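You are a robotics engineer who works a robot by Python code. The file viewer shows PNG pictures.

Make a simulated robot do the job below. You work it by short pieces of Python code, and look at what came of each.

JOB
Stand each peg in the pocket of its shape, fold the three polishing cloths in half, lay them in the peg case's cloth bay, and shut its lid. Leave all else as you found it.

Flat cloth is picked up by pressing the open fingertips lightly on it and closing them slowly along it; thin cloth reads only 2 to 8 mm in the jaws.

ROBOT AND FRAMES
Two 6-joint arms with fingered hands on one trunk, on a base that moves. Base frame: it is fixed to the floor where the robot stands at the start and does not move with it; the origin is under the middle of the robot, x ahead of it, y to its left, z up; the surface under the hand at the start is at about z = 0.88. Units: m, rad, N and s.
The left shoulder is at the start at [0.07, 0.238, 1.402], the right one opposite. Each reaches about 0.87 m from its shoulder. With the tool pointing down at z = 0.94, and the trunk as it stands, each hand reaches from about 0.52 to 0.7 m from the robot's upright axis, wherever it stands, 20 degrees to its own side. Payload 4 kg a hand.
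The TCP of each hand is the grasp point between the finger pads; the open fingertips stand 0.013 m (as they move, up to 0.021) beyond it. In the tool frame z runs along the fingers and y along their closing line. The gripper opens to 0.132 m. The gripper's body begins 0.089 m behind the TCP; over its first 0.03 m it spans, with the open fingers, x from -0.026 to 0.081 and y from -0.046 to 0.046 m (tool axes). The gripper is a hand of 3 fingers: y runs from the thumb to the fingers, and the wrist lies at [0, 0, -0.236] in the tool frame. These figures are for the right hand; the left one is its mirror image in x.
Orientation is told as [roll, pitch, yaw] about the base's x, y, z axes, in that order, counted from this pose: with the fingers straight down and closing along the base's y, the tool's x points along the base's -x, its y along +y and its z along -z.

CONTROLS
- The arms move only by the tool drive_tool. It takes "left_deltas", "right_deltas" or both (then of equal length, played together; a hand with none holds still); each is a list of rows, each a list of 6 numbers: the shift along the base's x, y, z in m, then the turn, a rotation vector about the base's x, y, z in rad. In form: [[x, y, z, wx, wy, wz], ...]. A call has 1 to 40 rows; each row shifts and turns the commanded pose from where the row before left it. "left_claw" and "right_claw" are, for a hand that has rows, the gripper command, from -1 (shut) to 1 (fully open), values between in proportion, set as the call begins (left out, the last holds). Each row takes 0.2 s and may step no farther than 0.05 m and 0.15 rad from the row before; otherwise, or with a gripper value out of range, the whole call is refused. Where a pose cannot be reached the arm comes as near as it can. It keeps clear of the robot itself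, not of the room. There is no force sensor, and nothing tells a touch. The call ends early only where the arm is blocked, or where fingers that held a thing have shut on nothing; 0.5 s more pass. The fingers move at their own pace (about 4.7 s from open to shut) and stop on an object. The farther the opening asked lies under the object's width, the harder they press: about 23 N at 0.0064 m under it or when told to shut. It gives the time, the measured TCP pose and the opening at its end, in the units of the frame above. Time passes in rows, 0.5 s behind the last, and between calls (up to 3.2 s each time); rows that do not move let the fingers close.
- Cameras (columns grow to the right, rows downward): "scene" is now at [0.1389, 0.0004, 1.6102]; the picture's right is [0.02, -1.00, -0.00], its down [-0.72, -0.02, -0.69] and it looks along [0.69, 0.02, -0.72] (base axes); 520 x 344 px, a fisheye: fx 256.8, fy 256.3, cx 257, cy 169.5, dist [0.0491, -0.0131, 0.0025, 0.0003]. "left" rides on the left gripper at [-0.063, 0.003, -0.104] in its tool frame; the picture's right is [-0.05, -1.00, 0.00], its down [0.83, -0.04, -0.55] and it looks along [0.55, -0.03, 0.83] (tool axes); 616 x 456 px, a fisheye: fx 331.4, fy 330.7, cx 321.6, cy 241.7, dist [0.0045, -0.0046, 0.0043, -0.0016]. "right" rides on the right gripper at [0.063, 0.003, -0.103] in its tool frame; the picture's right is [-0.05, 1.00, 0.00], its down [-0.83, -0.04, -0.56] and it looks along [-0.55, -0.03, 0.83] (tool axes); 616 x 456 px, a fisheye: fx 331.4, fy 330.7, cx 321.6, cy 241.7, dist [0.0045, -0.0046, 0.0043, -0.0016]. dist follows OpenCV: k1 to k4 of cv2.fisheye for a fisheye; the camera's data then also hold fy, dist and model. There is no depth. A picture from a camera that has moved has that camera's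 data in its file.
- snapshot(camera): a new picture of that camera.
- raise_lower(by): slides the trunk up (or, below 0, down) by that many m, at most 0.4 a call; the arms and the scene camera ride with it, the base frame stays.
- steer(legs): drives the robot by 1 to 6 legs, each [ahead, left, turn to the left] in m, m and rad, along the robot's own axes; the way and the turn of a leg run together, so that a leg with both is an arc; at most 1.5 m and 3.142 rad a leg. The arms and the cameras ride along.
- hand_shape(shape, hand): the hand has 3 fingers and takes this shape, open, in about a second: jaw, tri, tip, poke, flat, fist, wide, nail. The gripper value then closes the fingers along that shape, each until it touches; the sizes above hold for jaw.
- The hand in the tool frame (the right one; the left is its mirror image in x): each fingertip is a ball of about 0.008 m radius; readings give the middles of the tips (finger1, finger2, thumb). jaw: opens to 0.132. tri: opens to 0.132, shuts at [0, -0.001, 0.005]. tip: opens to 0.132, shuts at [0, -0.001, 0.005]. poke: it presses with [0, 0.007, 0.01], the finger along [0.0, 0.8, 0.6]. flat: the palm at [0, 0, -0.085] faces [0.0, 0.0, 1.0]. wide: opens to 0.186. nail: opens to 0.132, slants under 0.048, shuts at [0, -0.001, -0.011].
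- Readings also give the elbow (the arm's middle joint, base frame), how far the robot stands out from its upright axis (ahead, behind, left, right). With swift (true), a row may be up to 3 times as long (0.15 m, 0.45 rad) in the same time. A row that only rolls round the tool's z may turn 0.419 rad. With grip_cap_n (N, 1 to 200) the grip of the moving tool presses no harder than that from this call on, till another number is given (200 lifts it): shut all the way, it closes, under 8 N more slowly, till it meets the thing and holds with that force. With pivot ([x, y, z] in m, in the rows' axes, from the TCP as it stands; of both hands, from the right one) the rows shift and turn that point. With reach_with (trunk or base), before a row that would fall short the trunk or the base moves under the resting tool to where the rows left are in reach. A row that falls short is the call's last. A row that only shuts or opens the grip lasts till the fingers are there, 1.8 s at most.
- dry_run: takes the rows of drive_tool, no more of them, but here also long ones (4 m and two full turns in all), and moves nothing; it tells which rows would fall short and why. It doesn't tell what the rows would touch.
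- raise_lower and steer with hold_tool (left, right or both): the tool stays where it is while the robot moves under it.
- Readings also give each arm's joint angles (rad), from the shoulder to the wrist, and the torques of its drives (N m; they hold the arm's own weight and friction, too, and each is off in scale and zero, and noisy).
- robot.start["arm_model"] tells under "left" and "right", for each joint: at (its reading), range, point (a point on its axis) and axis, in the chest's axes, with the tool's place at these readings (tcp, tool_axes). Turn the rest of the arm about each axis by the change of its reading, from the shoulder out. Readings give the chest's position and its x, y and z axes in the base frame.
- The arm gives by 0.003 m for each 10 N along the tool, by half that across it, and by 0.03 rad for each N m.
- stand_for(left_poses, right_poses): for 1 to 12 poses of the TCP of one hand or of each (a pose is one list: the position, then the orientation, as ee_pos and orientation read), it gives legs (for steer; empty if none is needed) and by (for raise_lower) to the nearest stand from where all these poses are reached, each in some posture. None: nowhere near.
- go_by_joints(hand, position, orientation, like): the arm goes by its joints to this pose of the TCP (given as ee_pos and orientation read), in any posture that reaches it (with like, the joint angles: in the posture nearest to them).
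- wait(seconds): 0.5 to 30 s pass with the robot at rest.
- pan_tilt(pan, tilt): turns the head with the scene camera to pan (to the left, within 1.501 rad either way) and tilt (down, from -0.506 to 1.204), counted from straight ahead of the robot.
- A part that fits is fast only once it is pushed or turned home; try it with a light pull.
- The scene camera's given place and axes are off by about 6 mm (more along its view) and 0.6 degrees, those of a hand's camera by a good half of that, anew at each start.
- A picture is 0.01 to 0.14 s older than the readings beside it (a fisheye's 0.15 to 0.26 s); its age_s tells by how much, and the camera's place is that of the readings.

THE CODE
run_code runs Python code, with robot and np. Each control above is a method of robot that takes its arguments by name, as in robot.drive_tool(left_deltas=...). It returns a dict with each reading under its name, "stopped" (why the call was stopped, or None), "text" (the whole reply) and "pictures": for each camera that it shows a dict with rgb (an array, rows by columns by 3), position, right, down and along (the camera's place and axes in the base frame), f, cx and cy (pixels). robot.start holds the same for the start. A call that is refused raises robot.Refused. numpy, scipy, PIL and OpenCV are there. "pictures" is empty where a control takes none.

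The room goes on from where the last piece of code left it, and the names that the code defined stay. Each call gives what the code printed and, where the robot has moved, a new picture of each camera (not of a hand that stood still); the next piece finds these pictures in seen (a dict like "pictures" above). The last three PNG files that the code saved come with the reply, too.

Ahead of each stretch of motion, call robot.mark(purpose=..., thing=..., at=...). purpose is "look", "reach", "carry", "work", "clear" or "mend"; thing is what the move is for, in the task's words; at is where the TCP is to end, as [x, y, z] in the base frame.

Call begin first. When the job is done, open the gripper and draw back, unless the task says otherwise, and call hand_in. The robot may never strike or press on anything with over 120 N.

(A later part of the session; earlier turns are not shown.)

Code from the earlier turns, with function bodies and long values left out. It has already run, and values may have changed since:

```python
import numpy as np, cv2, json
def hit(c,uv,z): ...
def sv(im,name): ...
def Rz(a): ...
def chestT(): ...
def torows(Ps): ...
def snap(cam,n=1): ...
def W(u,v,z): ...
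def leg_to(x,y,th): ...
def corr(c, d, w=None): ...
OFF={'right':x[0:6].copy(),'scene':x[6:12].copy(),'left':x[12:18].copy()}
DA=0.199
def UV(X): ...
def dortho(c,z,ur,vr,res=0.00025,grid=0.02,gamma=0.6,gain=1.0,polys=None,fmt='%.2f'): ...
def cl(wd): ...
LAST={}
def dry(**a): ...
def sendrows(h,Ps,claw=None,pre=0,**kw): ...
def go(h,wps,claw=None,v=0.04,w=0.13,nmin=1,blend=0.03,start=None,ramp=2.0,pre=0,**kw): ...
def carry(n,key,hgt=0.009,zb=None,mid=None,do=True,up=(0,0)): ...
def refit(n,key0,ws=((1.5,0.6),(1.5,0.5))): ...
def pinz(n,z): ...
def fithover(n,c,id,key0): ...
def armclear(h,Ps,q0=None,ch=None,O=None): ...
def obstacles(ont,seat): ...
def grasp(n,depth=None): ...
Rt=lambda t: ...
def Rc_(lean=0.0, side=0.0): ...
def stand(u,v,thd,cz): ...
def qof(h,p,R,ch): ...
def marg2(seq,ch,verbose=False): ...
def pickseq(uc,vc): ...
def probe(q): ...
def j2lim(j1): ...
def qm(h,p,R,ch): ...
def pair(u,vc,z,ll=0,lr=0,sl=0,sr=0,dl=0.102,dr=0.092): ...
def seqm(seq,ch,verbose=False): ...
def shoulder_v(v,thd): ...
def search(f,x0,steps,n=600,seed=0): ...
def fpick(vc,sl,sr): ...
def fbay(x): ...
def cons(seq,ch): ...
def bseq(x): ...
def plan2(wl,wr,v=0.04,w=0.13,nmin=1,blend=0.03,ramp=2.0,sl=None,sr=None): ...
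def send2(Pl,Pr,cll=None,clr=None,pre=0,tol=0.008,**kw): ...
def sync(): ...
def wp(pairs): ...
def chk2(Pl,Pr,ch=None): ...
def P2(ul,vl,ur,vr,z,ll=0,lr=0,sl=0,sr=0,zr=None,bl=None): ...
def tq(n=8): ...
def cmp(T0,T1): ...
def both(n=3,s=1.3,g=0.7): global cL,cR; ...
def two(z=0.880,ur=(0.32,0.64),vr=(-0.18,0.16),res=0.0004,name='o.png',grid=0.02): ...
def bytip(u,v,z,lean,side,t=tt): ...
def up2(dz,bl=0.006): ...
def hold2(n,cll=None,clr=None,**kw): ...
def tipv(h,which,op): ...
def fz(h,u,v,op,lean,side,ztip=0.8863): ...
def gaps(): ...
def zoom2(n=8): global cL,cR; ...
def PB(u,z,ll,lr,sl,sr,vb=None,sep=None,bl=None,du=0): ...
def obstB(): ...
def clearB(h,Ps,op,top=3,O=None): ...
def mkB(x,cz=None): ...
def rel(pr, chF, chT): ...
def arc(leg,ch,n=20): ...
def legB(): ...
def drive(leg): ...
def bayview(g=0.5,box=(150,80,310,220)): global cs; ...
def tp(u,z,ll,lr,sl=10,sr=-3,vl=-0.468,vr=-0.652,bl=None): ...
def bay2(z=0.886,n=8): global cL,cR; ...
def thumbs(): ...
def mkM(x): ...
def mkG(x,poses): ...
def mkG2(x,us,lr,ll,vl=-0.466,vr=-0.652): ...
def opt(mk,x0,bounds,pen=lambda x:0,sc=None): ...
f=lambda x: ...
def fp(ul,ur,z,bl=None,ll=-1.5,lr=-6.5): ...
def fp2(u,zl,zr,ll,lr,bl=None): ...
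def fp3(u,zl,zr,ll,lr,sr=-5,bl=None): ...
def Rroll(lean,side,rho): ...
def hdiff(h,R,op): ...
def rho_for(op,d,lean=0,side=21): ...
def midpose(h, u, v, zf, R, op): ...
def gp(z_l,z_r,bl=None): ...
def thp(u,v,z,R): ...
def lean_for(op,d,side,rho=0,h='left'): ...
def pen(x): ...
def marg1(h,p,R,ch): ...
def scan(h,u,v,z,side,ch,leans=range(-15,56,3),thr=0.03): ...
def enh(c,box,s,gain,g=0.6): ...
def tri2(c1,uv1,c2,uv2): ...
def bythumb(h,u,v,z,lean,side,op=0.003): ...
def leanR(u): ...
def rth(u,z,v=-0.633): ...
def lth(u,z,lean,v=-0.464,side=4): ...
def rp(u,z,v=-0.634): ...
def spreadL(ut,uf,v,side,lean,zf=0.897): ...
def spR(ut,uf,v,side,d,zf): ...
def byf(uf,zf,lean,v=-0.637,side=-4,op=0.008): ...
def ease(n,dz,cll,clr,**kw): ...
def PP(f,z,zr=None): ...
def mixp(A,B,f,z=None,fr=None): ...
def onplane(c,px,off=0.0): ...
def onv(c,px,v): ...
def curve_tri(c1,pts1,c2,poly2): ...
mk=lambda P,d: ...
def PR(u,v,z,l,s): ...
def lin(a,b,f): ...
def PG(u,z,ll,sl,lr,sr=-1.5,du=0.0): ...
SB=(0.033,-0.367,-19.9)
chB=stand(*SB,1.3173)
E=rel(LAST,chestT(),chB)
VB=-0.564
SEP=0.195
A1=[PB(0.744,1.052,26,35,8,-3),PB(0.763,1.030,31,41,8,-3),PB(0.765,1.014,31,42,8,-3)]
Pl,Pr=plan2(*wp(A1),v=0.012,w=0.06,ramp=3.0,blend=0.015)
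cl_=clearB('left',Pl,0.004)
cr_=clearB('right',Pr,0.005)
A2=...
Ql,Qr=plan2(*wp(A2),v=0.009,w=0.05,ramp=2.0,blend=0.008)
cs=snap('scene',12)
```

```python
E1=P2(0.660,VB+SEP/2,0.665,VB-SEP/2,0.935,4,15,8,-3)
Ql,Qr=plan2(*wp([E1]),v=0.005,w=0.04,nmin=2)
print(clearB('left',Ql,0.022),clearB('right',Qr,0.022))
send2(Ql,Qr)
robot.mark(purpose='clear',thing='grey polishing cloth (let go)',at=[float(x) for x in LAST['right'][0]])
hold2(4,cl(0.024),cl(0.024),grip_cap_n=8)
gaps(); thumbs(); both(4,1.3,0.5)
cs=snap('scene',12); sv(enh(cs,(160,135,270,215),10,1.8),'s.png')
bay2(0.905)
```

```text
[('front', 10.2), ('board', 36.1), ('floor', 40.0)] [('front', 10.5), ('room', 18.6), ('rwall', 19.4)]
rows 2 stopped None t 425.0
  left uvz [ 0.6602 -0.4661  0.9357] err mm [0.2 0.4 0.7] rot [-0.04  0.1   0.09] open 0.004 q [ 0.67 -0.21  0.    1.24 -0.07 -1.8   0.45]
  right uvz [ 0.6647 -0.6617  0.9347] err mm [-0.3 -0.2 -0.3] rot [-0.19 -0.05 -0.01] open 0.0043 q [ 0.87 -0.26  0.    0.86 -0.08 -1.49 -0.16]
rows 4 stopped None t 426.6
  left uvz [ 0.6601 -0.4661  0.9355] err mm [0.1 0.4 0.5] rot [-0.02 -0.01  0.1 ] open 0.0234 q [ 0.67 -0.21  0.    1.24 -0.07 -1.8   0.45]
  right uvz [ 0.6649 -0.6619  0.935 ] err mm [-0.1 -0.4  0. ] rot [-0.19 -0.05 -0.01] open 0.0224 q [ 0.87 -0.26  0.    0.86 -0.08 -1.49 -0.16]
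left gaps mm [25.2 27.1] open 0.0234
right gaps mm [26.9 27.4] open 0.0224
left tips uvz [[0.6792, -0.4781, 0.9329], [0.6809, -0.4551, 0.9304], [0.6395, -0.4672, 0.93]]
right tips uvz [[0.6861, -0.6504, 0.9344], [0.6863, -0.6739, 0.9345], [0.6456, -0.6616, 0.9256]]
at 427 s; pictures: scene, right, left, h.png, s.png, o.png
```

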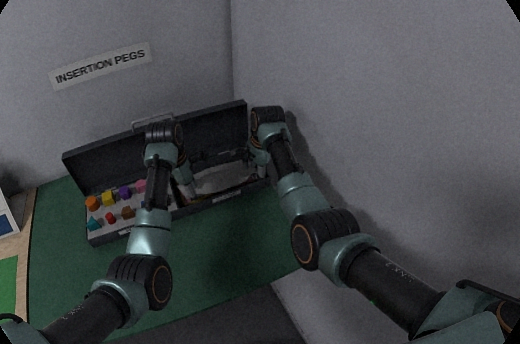

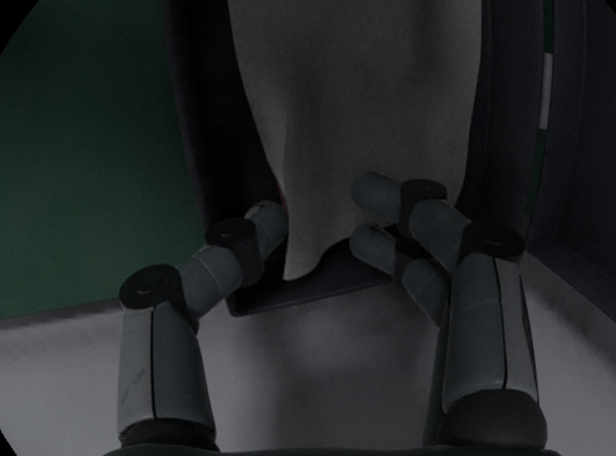

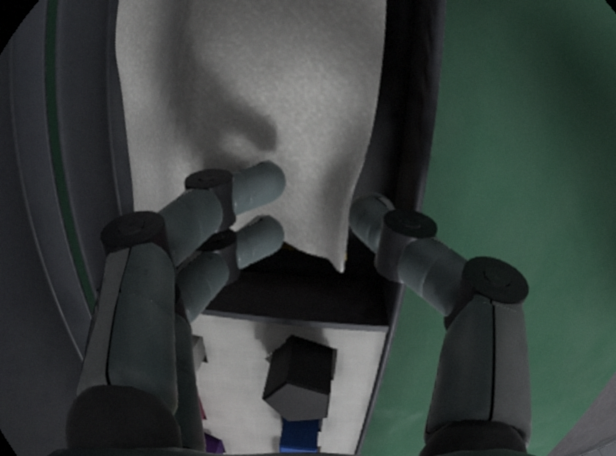

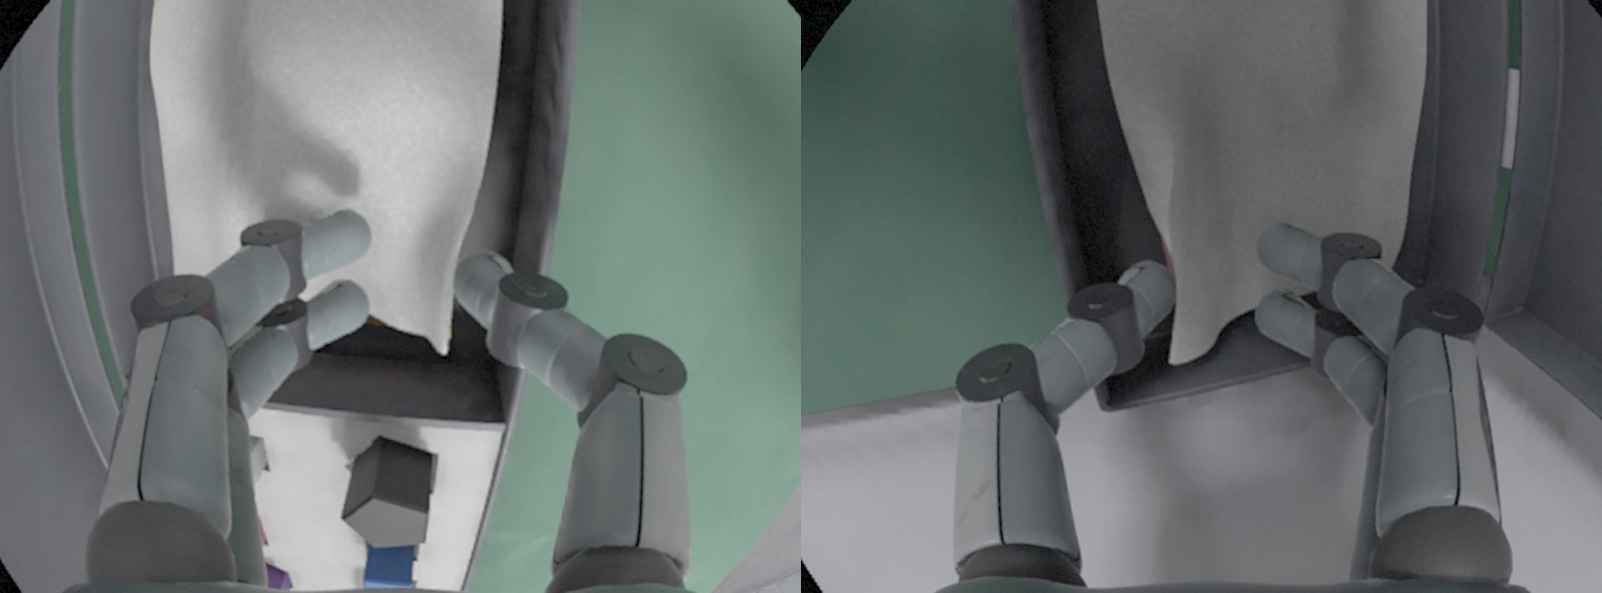

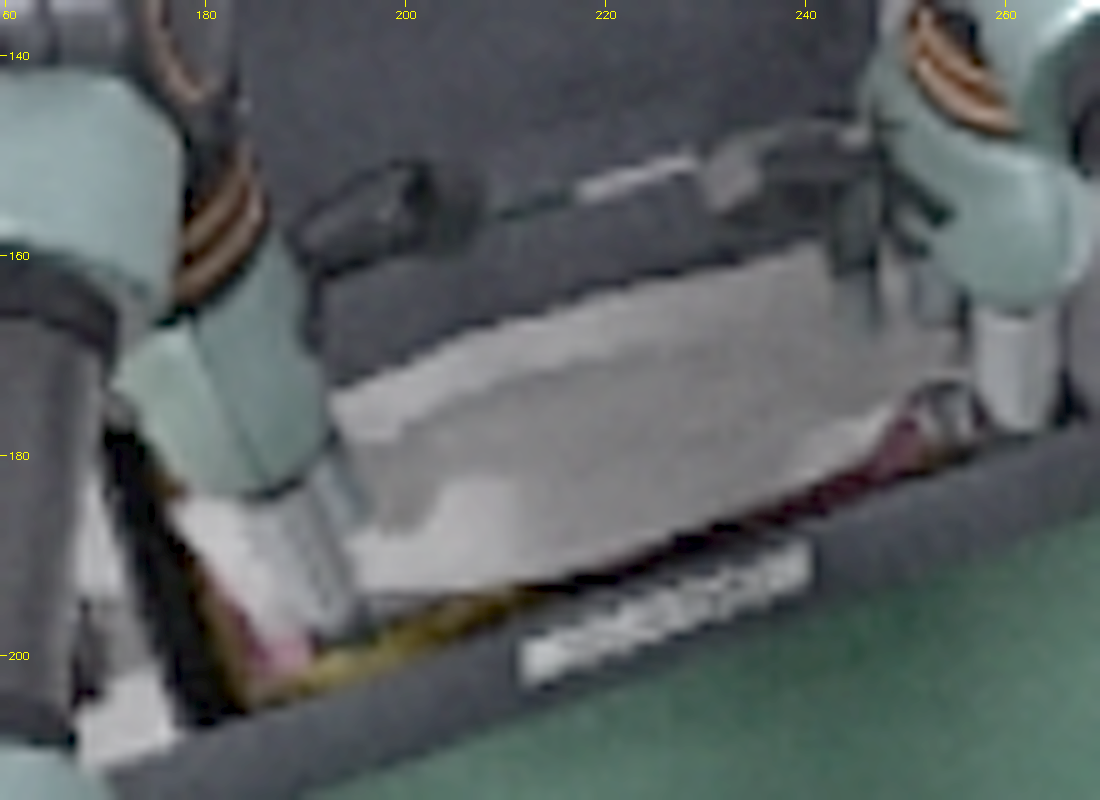

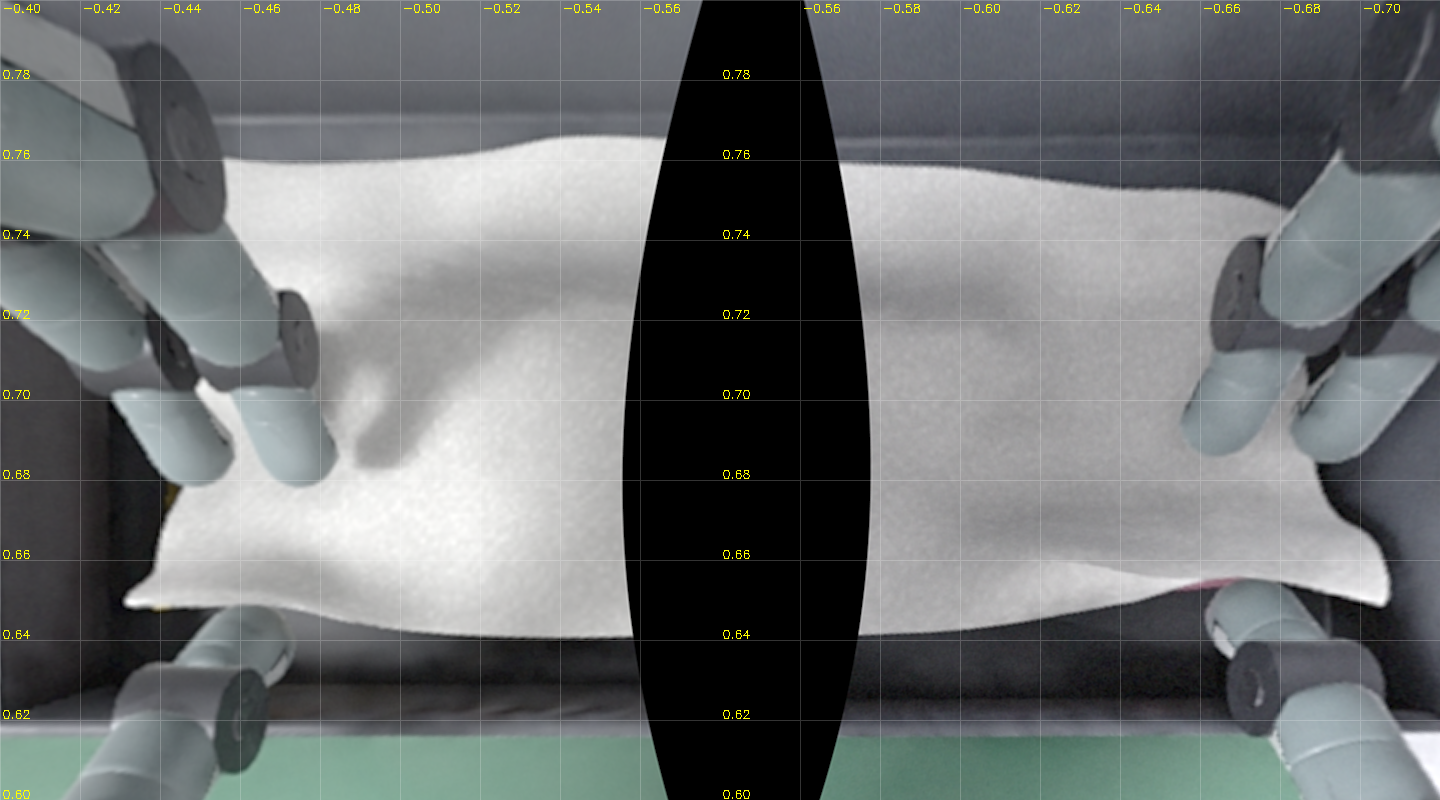

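```python
robot.mark(purpose='clear',thing='grey polishing cloth',at=[float(x) for x in W(0.648,-0.650,0.972)])
seq=[P2(0.654,-0.4665,0.659,-0.6615,0.938,3,14,8,-3),P2(0.647,-0.466,0.651,-0.660,0.950,2,12,8,-3),P2(0.645,-0.458,0.648,-0.650,0.974,2,10,8,-3)]
Pl,Pr=plan2(*wp(seq),v=0.008,w=0.06,ramp=2.0,blend=0.006)
cl_=clearB('left',Pl,0.024); cr_=clearB('right',Pr,0.024); print(cl_,cr_); chk2(Pl,Pr)
if cl_[0][1]>3 and cr_[0][1]>3:
    send2(Pl,Pr)
    both(6,1.3,0.5); bay2(0.91)
    cs=snap('scene',12); sv(enh(cs,(160,135,270,215),10,1.8),'s.png')
```

```text
[('front', 7.3), ('board', 36.1), ('floor', 40.1)] [('front', 8.9), ('room', 18.5), ('rwall', 19.5)]
left rows 8 ok True margin 0.07 j7 0.45..0.45 maxstep 0.03 end [ 0.69 -0.21  0.    1.33 -0.06 -1.94  0.45]
   j2 margin 0.059  j6 min -1.94  j4 min 1.22
right rows 8 ok True margin 0.12 j7 -0.16..-0.14 maxstep 0.04 end [ 0.92 -0.28  0.    0.89 -0.1  -1.66 -0.14]
   j2 margin 0.048  j6 min -1.66  j4 min 0.82
rows 8 stopped None t 428.7
  left uvz [ 0.6448 -0.4573  0.9749] err mm [-0.2  0.7  0.9] rot [ 0.   -0.12  0.01] open 0.0234 q [ 0.68 -0.22  0.    1.36 -0.06 -1.95  0.44]
  right uvz [ 0.6478 -0.6502  0.9747] err mm [-0.2 -0.2  0.7] rot [ 0.22 -0.04  0.21] open 0.0224 q [ 0.9  -0.29  0.    0.93 -0.1  -1.68 -0.15]
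at 429 s; pictures: scene, right, left, h.png, o.png, s.png
```

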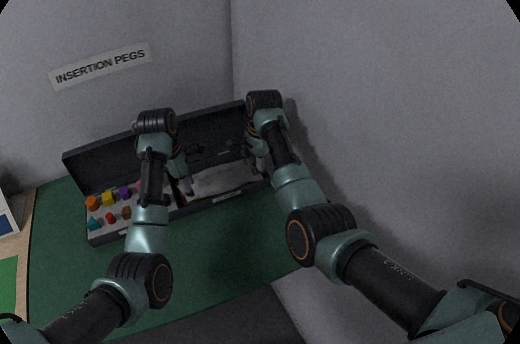

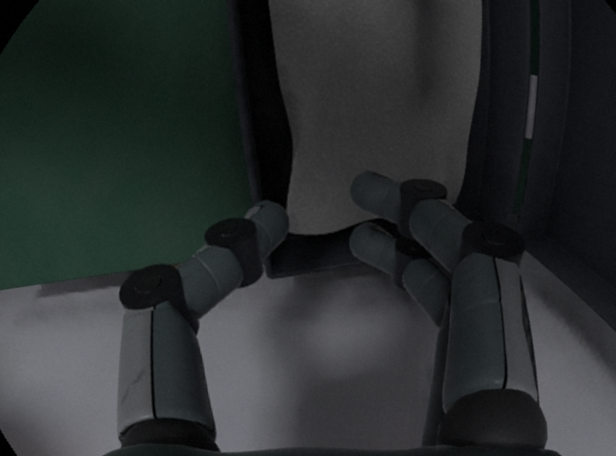

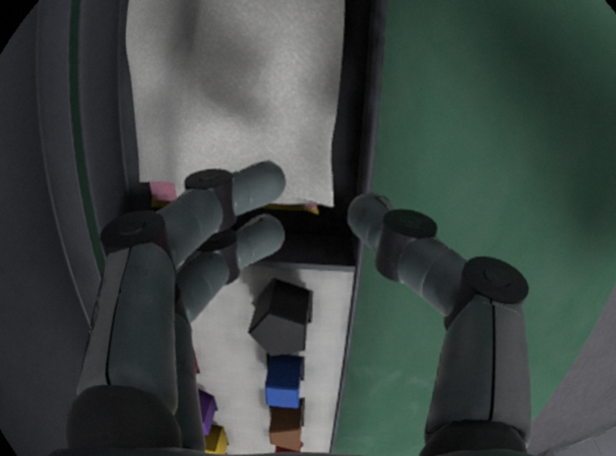

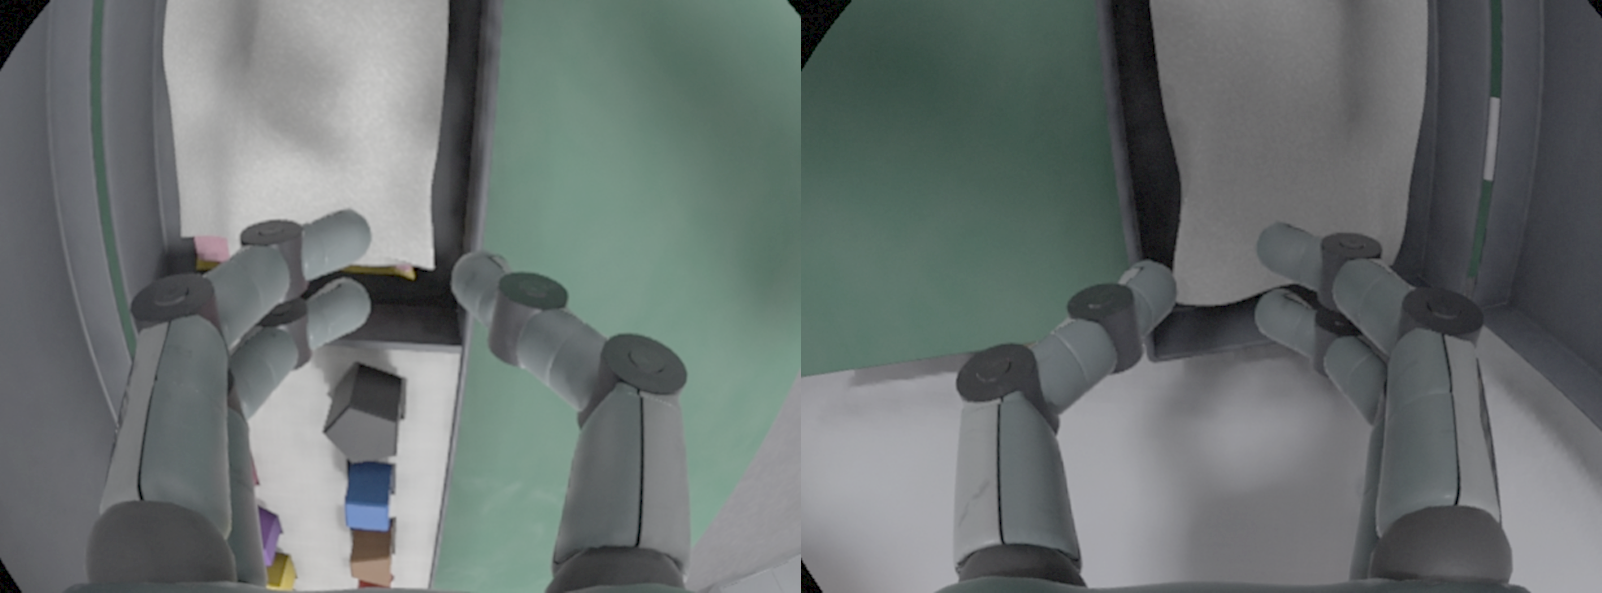

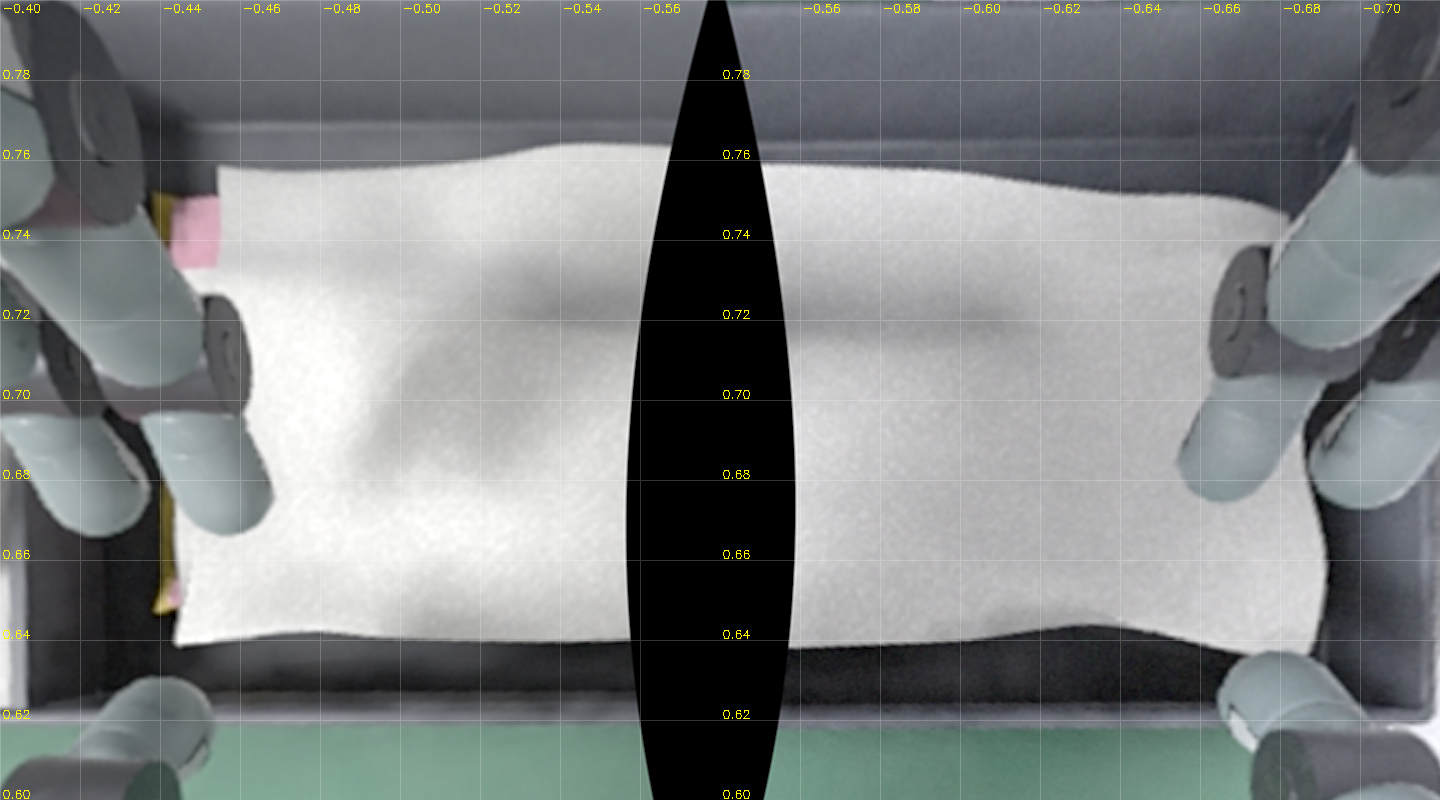

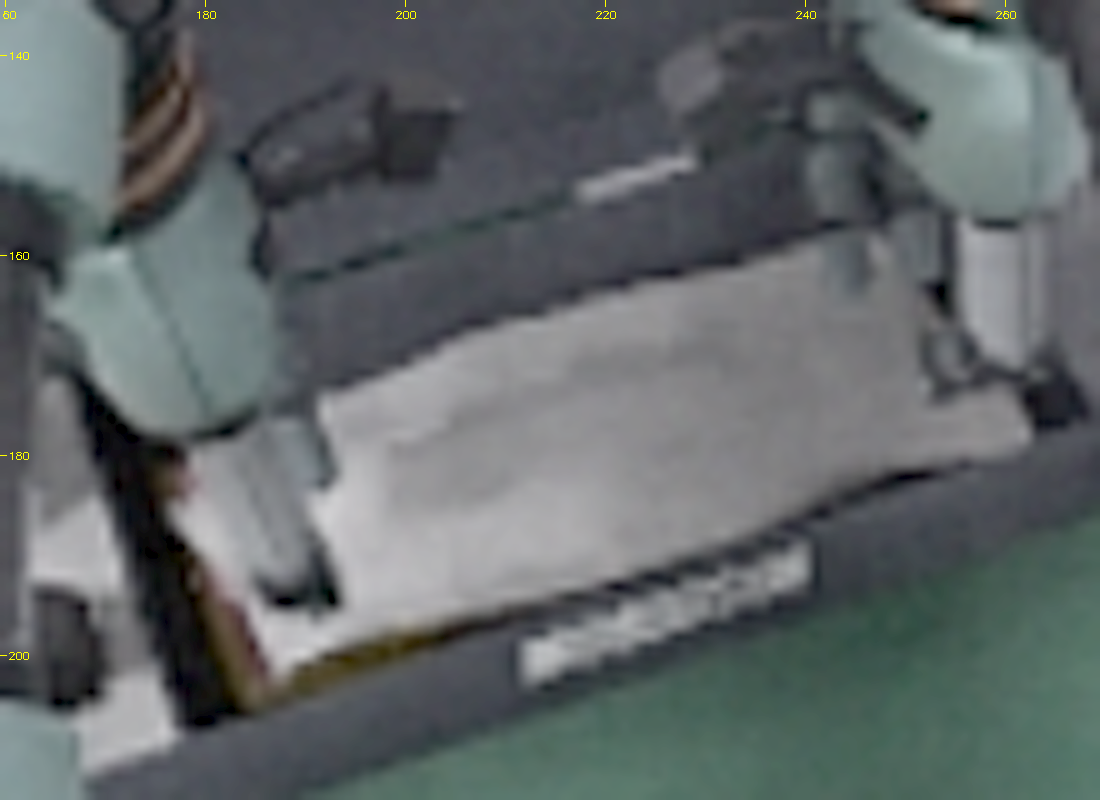

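```python
HG0=np.array([0.789,0.9235]); HR=0.195
def hpos(a): return HG0+HR*np.array([-np.cos(np.radians(a)),np.sin(np.radians(a))])
chN=chestT()
for nm,ch in (('now',chN),('-0.02',stand(-0.02,-0.366,-19.7,1.3173)),('-0.05',stand(-0.05,-0.366,-19.7,1.3173))):
  for v in (-0.395,-0.416):
    print(nm,v)
    for a in (97,75,50,25,5):
        u,z=hpos(a)
        print('   ',a,round(u,3),round(z,3),[scan('left',u,v,z,s,ch,leans=range(-10,70,4),thr=0.02) for s in (0,8,16)])
```

```text
now -0.395
    97 0.813 1.117 [(38, 0.206, (14, 66)), (42, 0.226, (10, 66)), (42, 0.262, (10, 66))]
    75 0.739 1.112 [(30, 0.083, (22, 38)), (34, 0.115, (22, 42)), (38, 0.16, (14, 50))]
    50 0.664 1.073 [(22, -0.013, None), (26, 0.016, None), (30, 0.051, (22, 30))]
    25 0.612 1.006 [(10, -0.046, None), (14, -0.015, None), (18, 0.036, (18, 18))]
    5 0.595 0.94 [(2, -0.014, None), (6, 0.017, None), (10, 0.071, (2, 14))]
now -0.416
    97 0.813 1.117 [(34, 0.198, (14, 58)), (38, 0.215, (14, 62)), (38, 0.244, (10, 66))]
    75 0.739 1.112 [(30, 0.076, (18, 34)), (30, 0.099, (18, 38)), (34, 0.14, (-10, 42))]
    50 0.664 1.073 [(18, -0.01, None), (22, 0.009, None), (26, 0.037, (22, 26))]
    25 0.612 1.006 [(6, -0.045, None), (10, -0.02, None), (14, 0.013, None)]
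    5 0.595 0.94 [(-2, -0.022, None), (2, 0.009, None), (6, 0.049, (2, 6))]
-0.02 -0.395
    97 0.813 1.117 [(46, 0.249, (30, 66)), (46, 0.287, (26, 66)), (46, 0.32, (22, 66))]
    75 0.739 1.112 [(34, 0.172, (10, 54)), (38, 0.205, (6, 62)), (42, 0.236, (6, 66))]
    50 0.664 1.073 [(26, 0.081, (18, 30)), (30, 0.114, (18, 38)), (34, 0.142, (10, 42))]
    25 0.612 1.006 [(14, 0.033, (14, 14)), (18, 0.066, (14, 22)), (22, 0.113, (6, 30))]
    5 0.595 0.94 [(6, 0.053, (2, 10)), (10, 0.086, (-2, 18)), (14, 0.134, (-10, 26))]
-0.02 -0.416
    97 0.813 1.117 [(46, 0.218, (30, 66)), (46, 0.252, (26, 66)), (46, 0.288, (26, 66))]
    75 0.739 1.112 [(30, 0.161, (10, 50)), (34, 0.19, (10, 54)), (38, 0.223, (6, 58))]
    50 0.664 1.073 [(22, 0.067, (14, 26)), (26, 0.097, (14, 34)), (30, 0.128, (6, 38))]
    25 0.612 1.006 [(10, 0.022, (10, 10)), (14, 0.052, (10, 18)), (18, 0.095, (6, 22))]
    5 0.595 0.94 [(6, 0.048, (-6, 6)), (6, 0.075, (-10, 14)), (10, 0.118, (-10, 18))]
-0.05 -0.395
    97 0.813 1.117 [(58, 0.24, (38, 66)), (58, 0.267, (34, 66)), (58, 0.291, (30, 66))]
    75 0.739 1.112 [(38, 0.222, (18, 66)), (38, 0.242, (14, 66)), (42, 0.284, (10, 66))]
    50 0.664 1.073 [(30, 0.121, (-2, 38)), (34, 0.144, (-6, 46)), (34, 0.187, (-6, 50))]
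    25 0.612 1.006 [(18, 0.083, (6, 22)), (22, 0.117, (2, 30)), (26, 0.147, (-6, 38))]
    5 0.595 0.94 [(10, 0.101, (-10, 18)), (14, 0.135, (-10, 26)), (18, 0.165, (-10, 34))]
-0.05 -0.416
    97 0.813 1.117 [(58, 0.206, (38, 66)), (58, 0.234, (38, 66)), (58, 0.26, (34, 66))]
    75 0.739 1.112 [(34, 0.215, (18, 62)), (34, 0.23, (14, 66)), (38, 0.267, (14, 66))]
    50 0.664 1.073 [(26, 0.119, (2, 34)), (30, 0.135, (-2, 38)), (30, 0.168, (-6, 46))]
    25 0.612 1.006 [(14, 0.072, (-10, 18)), (18, 0.103, (-10, 26)), (22, 0.136, (-10, 30))]
    5 0.595 0.94 [(6, 0.094, (-10, 14)), (10, 0.123, (-10, 18)), (14, 0.155, (-10, 26))]
at 429 s; pictures: none, as the robot has not moved
```

```python
for st in [(0.0,-0.22,0),(0.02,-0.22,0),(0.0,-0.28,8),(0.0,-0.18,0),(0.02,-0.28,0)]:
    ch=stand(*st,1.3173); print(st)
    for a in (97,75,50,25,5):
        u,z=hpos(a)
        print('   ',a,round(u,3),round(z,3),[scan('right',u,v,z,0,ch,leans=range(-10,80,4),thr=0.03) for v in (-0.416,-0.435)])
```

```text
(0.0, -0.22, 0)
    97 0.813 1.117 [(50, 0.249, (34, 78)), (54, 0.276, (34, 78))]
    75 0.739 1.112 [(38, 0.22, (14, 78)), (42, 0.248, (14, 78))]
    50 0.664 1.073 [(34, 0.135, (18, 50)), (38, 0.176, (18, 78))]
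    25 0.612 1.006 [(22, 0.088, (14, 34)), (30, 0.125, (14, 78))]
    5 0.595 0.94 [(14, 0.102, (2, 78)), (18, 0.127, (2, 78))]
(0.02, -0.22, 0)
    97 0.813 1.117 [(42, 0.254, (26, 78)), (46, 0.284, (26, 78))]
    75 0.739 1.112 [(38, 0.195, (10, 78)), (42, 0.224, (10, 78))]
    50 0.664 1.073 [(34, 0.108, (22, 46)), (38, 0.154, (22, 78))]
    25 0.612 1.006 [(22, 0.071, (18, 30)), (30, 0.106, (18, 78))]
    5 0.595 0.94 [(14, 0.08, (6, 26)), (22, 0.113, (6, 78))]
(0.0, -0.28, 8)
    97 0.813 1.117 [(46, 0.3, (26, 78)), (46, 0.333, (26, 78))]
    75 0.739 1.112 [(42, 0.216, (6, 78)), (46, 0.246, (6, 78))]
    50 0.664 1.073 [(34, 0.119, (22, 50)), (42, 0.162, (26, 78))]
    25 0.612 1.006 [(26, 0.081, (18, 34)), (30, 0.127, (18, 78))]
    5 0.595 0.94 [(18, 0.094, (10, 30)), (22, 0.138, (10, 78))]
(0.0, -0.18, 0)
    97 0.813 1.117 [(58, 0.31, (34, 78)), (62, 0.342, (34, 78))]
    75 0.739 1.112 [(46, 0.28, (14, 78)), (54, 0.319, (14, 78))]
    50 0.664 1.073 [(46, 0.216, (18, 78)), (50, 0.273, (18, 78))]
    25 0.612 1.006 [(38, 0.185, (14, 78)), (66, 0.269, (14, 78))]
    5 0.595 0.94 [(26, 0.186, (2, 78)), (54, 0.261, (2, 78))]
(0.02, -0.28, 0)
    97 0.813 1.117 [(38, 0.162, (30, 62)), (38, 0.188, (30, 78))]
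    75 0.739 1.112 [(26, 0.123, (10, 38)), (30, 0.14, (10, 46))]
    50 0.664 1.073 [(18, 0.035, (18, 18)), (22, 0.052, (22, 26))]
    25 0.612 1.006 [(6, -0.011, None), (14, 0.005, None)]
    5 0.595 0.94 [(-2, 0.013, None), (2, 0.025, None)]
at 429 s; pictures: none, as the robot has not moved
```

```python
cL=snap('left',16); cR=snap('right',16); cs=snap('scene',24)
cLc=corr(cL,OFF['left']); cRc=corr(cR,OFF['right']); csc=corr(cs,OFF['scene'])
a=enh(cL,(110,120,370,240),5,1.2); b=enh(cR,(260,130,520,250),5,2.6)
sv(np.vstack([a,b]),'z.png')
sv(enh(cs,(165,160,215,210),20,1.8),'s.png')
for z in (0.895,0.90,0.905,0.912,0.918):
    print(z,'top corner',np.round(UV(hit(cLc,(139,181),z)),3),'low edge',np.round(UV(hit(cLc,(175,186),z)),3),np.round(UV(hit(cLc,(175,196),z)),3),'scene low corner',np.round(UV(hit(csc,(176.3,185),z)),3))
print('fold left end',tri2(csc,(186,202),cLc,(333,206)))
print('fold right end',tri2(csc,(262.5,178.5),cRc,(288,233)))
```

```text
0.895 top corner [ 0.768 -0.451  0.895] low edge [ 0.74  -0.447  0.895] [ 0.741 -0.441  0.895] scene low corner [ 0.741 -0.426  0.895]
0.9 top corner [ 0.765 -0.452  0.9  ] low edge [ 0.738 -0.449  0.9  ] [ 0.739 -0.442  0.9  ] scene low corner [ 0.737 -0.426  0.9  ]
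0.905 top corner [ 0.762 -0.453  0.905] low edge [ 0.735 -0.45   0.905] [ 0.736 -0.444  0.905] scene low corner [ 0.732 -0.426  0.905]
0.912 top corner [ 0.757 -0.456  0.912] low edge [ 0.732 -0.453  0.912] [ 0.733 -0.446  0.912] scene low corner [ 0.725 -0.426  0.912]
0.918 top corner [ 0.753 -0.457  0.918] low edge [ 0.729 -0.454  0.918] [ 0.729 -0.448  0.918] scene low corner [ 0.72  -0.426  0.918]
fold left end (array([ 0.6411, -0.4411,  0.9155]), 10.2)
fold right end (array([ 0.6361, -0.6857,  0.9127]), 0.6)
at 429 s; pictures: z.png, s.png
```

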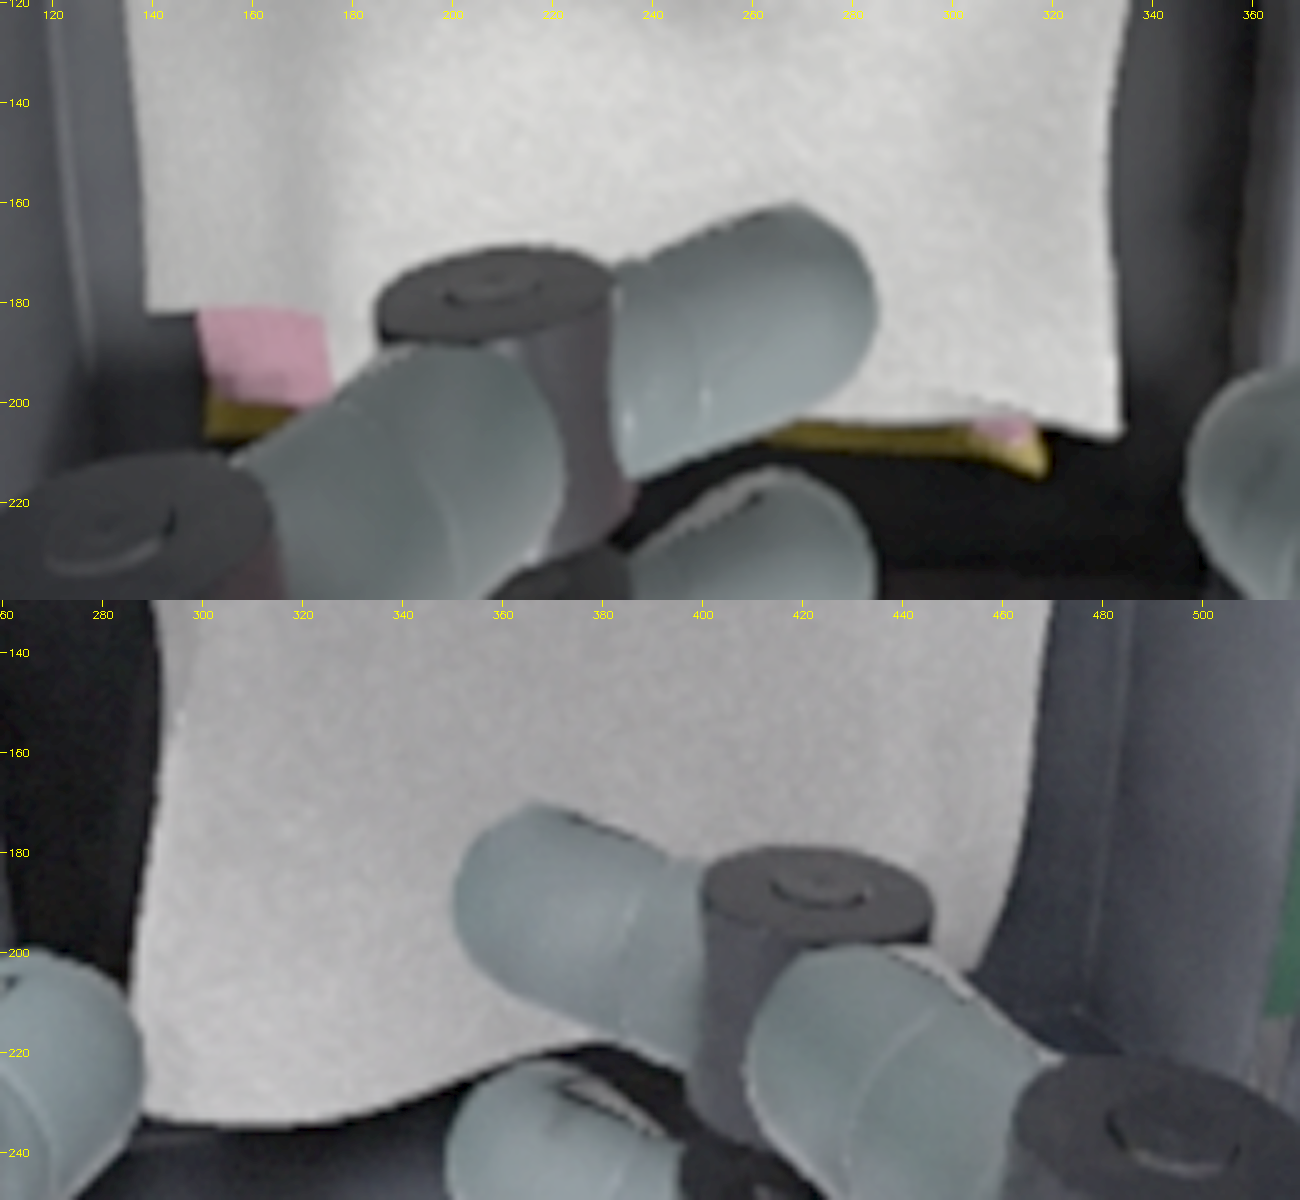

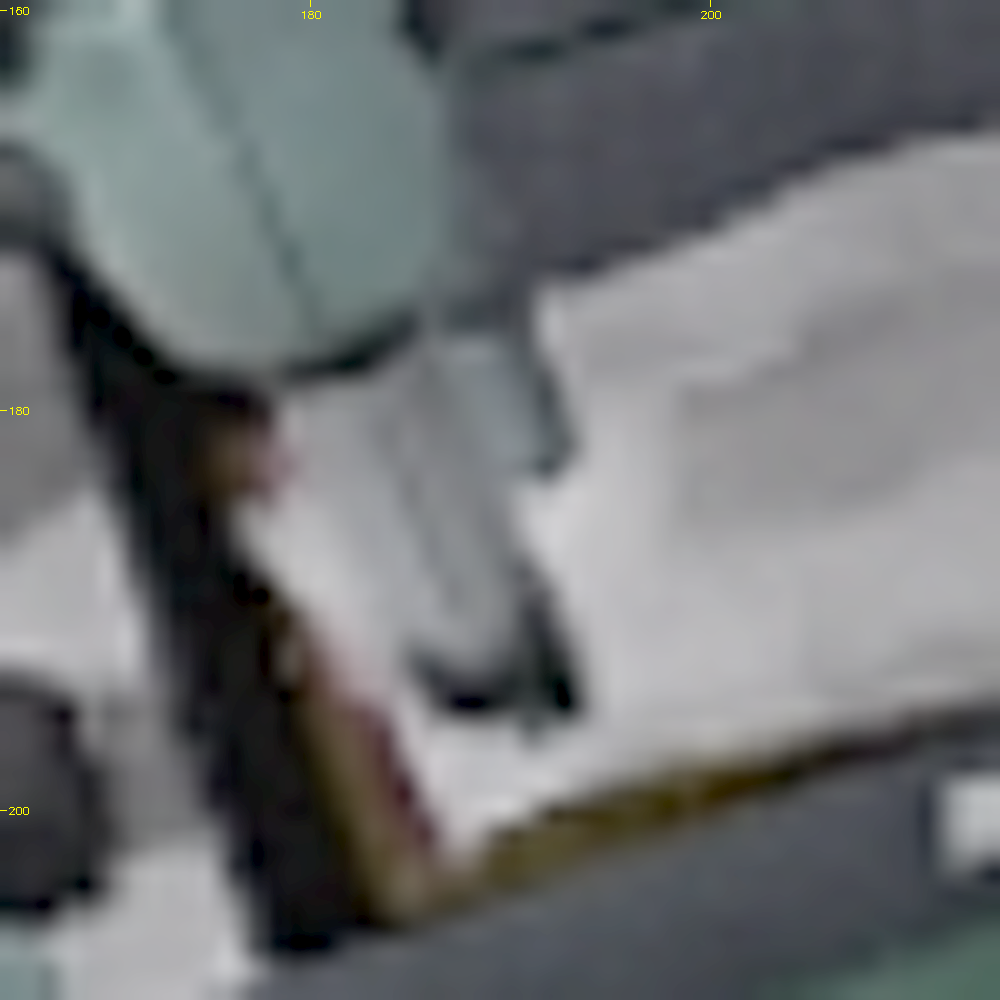

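```python
SL=(0.04,-0.235,6.0); chL=stand(*SL,1.3173); chN=chestT()
for a in (97,75,50,25,5):
    u,z=hpos(a)
    print('   ',a,round(u,3),round(z,3),[scan('right',u,v,z,0,chL,leans=range(-10,80,2),thr=0.02) for v in (-0.418,-0.43)])
print('pre',scan('right',0.797,-0.425,1.155,0,chL,leans=range(-10,80,2),thr=0.02))
for u,z in ((0.66,1.04),(0.675,1.09),(0.68,1.13),(0.69,1.13)):
    print(u,z,scan('right',u,-0.665,z,-3,chN,leans=range(-10,80,2),thr=0.02))
# left park, given at the lid stand
LP={'left':(W(0.47,0.06,1.08),Rz(np.radians(6))@Rc_(45,0)),'right':LAST['right']}
LP0=rel(LP,chL,chN)['left']; print(np.round(UV(LP0[0]),3), marg1('left',*LP0[:2],chN))
RP={'left':LAST['left'],'right':(W(0.68,-0.665,1.13),Rc_(28,-3))}
print(np.round(UV(rel(RP,chN,chL)['right'][0]),3))
lg=leg_to(*W(SL[0],SL[1],0)[:2],DA+np.radians(SL[2])); print(lg)
```

```text
97 0.813 1.117 [(50, 0.31, (14, 78)), (52, 0.334, (14, 78))]
    75 0.739 1.112 [(50, 0.234, (18, 78)), (52, 0.269, (18, 78))]
    50 0.664 1.073 [(42, 0.159, (28, 78)), (48, 0.207, (28, 78))]
    25 0.612 1.006 [(34, 0.132, (22, 78)), (38, 0.188, (22, 78))]
    5 0.595 0.94 [(26, 0.144, (10, 78)), (30, 0.194, (10, 78))]
pre (56, 0.312, (12, 78))
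0.66 1.04 (10, 0.096, (4, 26))
0.675 1.09 (14, 0.102, (8, 32))
0.68 1.13 (18, 0.098, (10, 36))
0.69 1.13 (18, 0.111, (12, 38))
[ 0.552 -0.289  1.078] 0.11335500627781614
[ 0.748 -0.223  1.132]
[-0.010291973865248705, 0.13176838277626102, 0.4487197551196598]
at 429 s; pictures: none, as the robot has not moved
```

```python
END={'left':LP0[:2],'right':(W(0.68,-0.665,1.13),Rc_(25,-3))}
V1={'left':(W(0.632,-0.43,1.02),Rc_(12,8)),'right':(W(0.660,-0.658,1.035),Rc_(14,-3))}
Pl,Pr=plan2(*wp([V1,END]),v=0.035,w=0.13,ramp=2.5,blend=0.03)
print(len(Pl)); chk2(Pl,Pr); cl_=clearB('left',Pl,0.024); cr_=clearB('right',Pr,0.024); print(cl_,cr_)
r=robot.dry_run(left_deltas=torows(Pl),right_deltas=torows(Pr)); print(r['text'][:200])
```

```text
10
left rows 9 ok False margin 0.00 j7 -0.03..0.45 maxstep 0.20 end [-0.01  0.14  0.    2.51  0.1  -1.78  0.12]
   j2 margin -0.084  j6 min -2.00  j4 min 1.34
right rows 9 ok True margin 0.12 j7 -0.15..-0.14 maxstep 0.04 end [ 1.02 -0.28  0.    1.16 -0.04 -1.78 -0.14]
   j2 margin 0.048  j6 min -1.78  j4 min 0.90
[('front', 37.7), ('s_black', 47.5), ('board', 48.6)] [('room', 15.8), ('front', 35.1), ('rwall', 52.4)]
left hand would fall short: row 3, 4, 5, 6, 7, 8, 9 (row 3: the arm would meet the robot's body; short by 0.015 m and 0.052 rad; the last pose is in reach with the trunk moved by 0.05 m; with reach_wi
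at 429 s; pictures: scene
```

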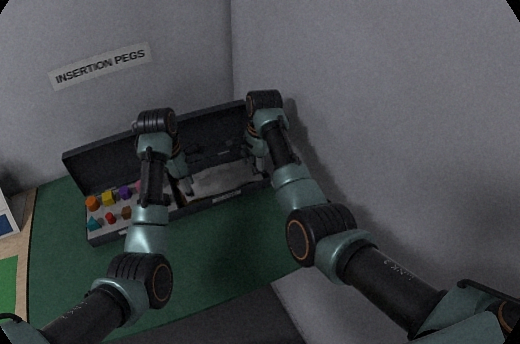

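```python
LP={'left':(W(0.53,0.07,1.06),Rz(np.radians(6))@Rc_(42,0)),'right':LAST['right']}
LP0=rel(LP,chL,chN)['left']; print(np.round(UV(LP0[0]),3), marg1('left',*LP0[:2],chN))
END={'left':LP0[:2],'right':(W(0.68,-0.665,1.13),Rc_(25,-3))}
V1={'left':(W(0.655,-0.415,1.015),Rc_(16,12)),'right':(W(0.660,-0.658,1.035),Rc_(14,-3))}
V2={'left':(W(0.645,-0.36,1.042),Rz(np.radians(-8))@Rc_(30,10)),'right':(W(0.672,-0.662,1.09),Rc_(20,-3))}
Pl,Pr=plan2(*wp([V1,V2,END]),v=0.035,w=0.13,ramp=2.5,blend=0.03)
print(len(Pl)); chk2(Pl,Pr); cl_=clearB('left',Pl,0.024); cr_=clearB('right',Pr,0.024); print(cl_,cr_)
r=robot.dry_run(left_deltas=torows(Pl),right_deltas=torows(Pr)); print(r['text'][:300])
```

```text
[ 0.61  -0.306  1.058] 0.13295813567321635
10
left rows 9 ok True margin 0.07 j7 0.07..0.45 maxstep 0.17 end [ 0.15  0.11  0.    2.33  0.09 -1.74  0.07]
   j2 margin 0.062  j6 min -1.94  j4 min 1.34
right rows 9 ok True margin 0.12 j7 -0.14..-0.14 maxstep 0.05 end [ 1.02 -0.28  0.    1.16 -0.04 -1.78 -0.14]
   j2 margin 0.048  j6 min -1.78  j4 min 0.90
[('front', 37.7), ('s_black', 44.2), ('board', 48.6)] [('room', 15.8), ('front', 35.1), ('rwall', 52.4)]
every row is in reach
left fingertips at the last pose, as now bent (base frame): [[0.674, -0.194, 1.068], [0.678, -0.17, 1.068], [0.645, -0.177, 1.042]]
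right fingertips at the last pose, as now bent (base frame): [[0.816, -0.502, 1.134], [0.82, -0.525, 1.133], [0.781, -0.52, 1.117]]
at 429 s; pictures: scene
```

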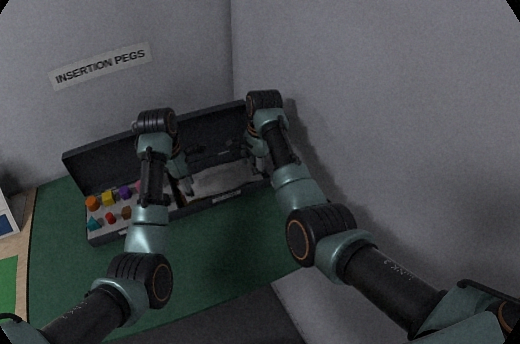

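```python
robot.mark(purpose='reach',thing="handle of the peg case's lid",at=[float(x) for x in W(0.813,-0.42,1.117)])
send2(Pl,Pr)
cL=snap('left',8); cR=snap('right',12); cs=snap('scene',12)
sv(np.hstack([enh(cL,(0,0,616,456),1.3,1.1),enh(cR,(0,0,616,456),1.3,2.0)]),'h.png')
sv(enh(cs,(70,110,290,250),6,1.6),'s.png')
sv(dortho(corr(cR,OFF['right']),0.905,(0.60,0.80),(-0.72,-0.40),gain=2.2),'o.png')
```

```text
rows 9 stopped None t 431.0
  left uvz [ 0.61   -0.3058  1.0591] err mm [0.1 0.2 0.9] rot [-0.26  0.12 -0.24] open 0.0234 q [ 0.14  0.13  0.    2.34  0.12 -1.75  0.09]
  right uvz [ 0.6797 -0.6647  1.1302] err mm [-0.3  0.3  0.2] rot [-0.11  0.17  0.23] open 0.0224 q [ 1.02 -0.28  0.    1.18 -0.04 -1.79 -0.14]
at 431 s; pictures: scene, right, left, h.png, s.png, o.png
```

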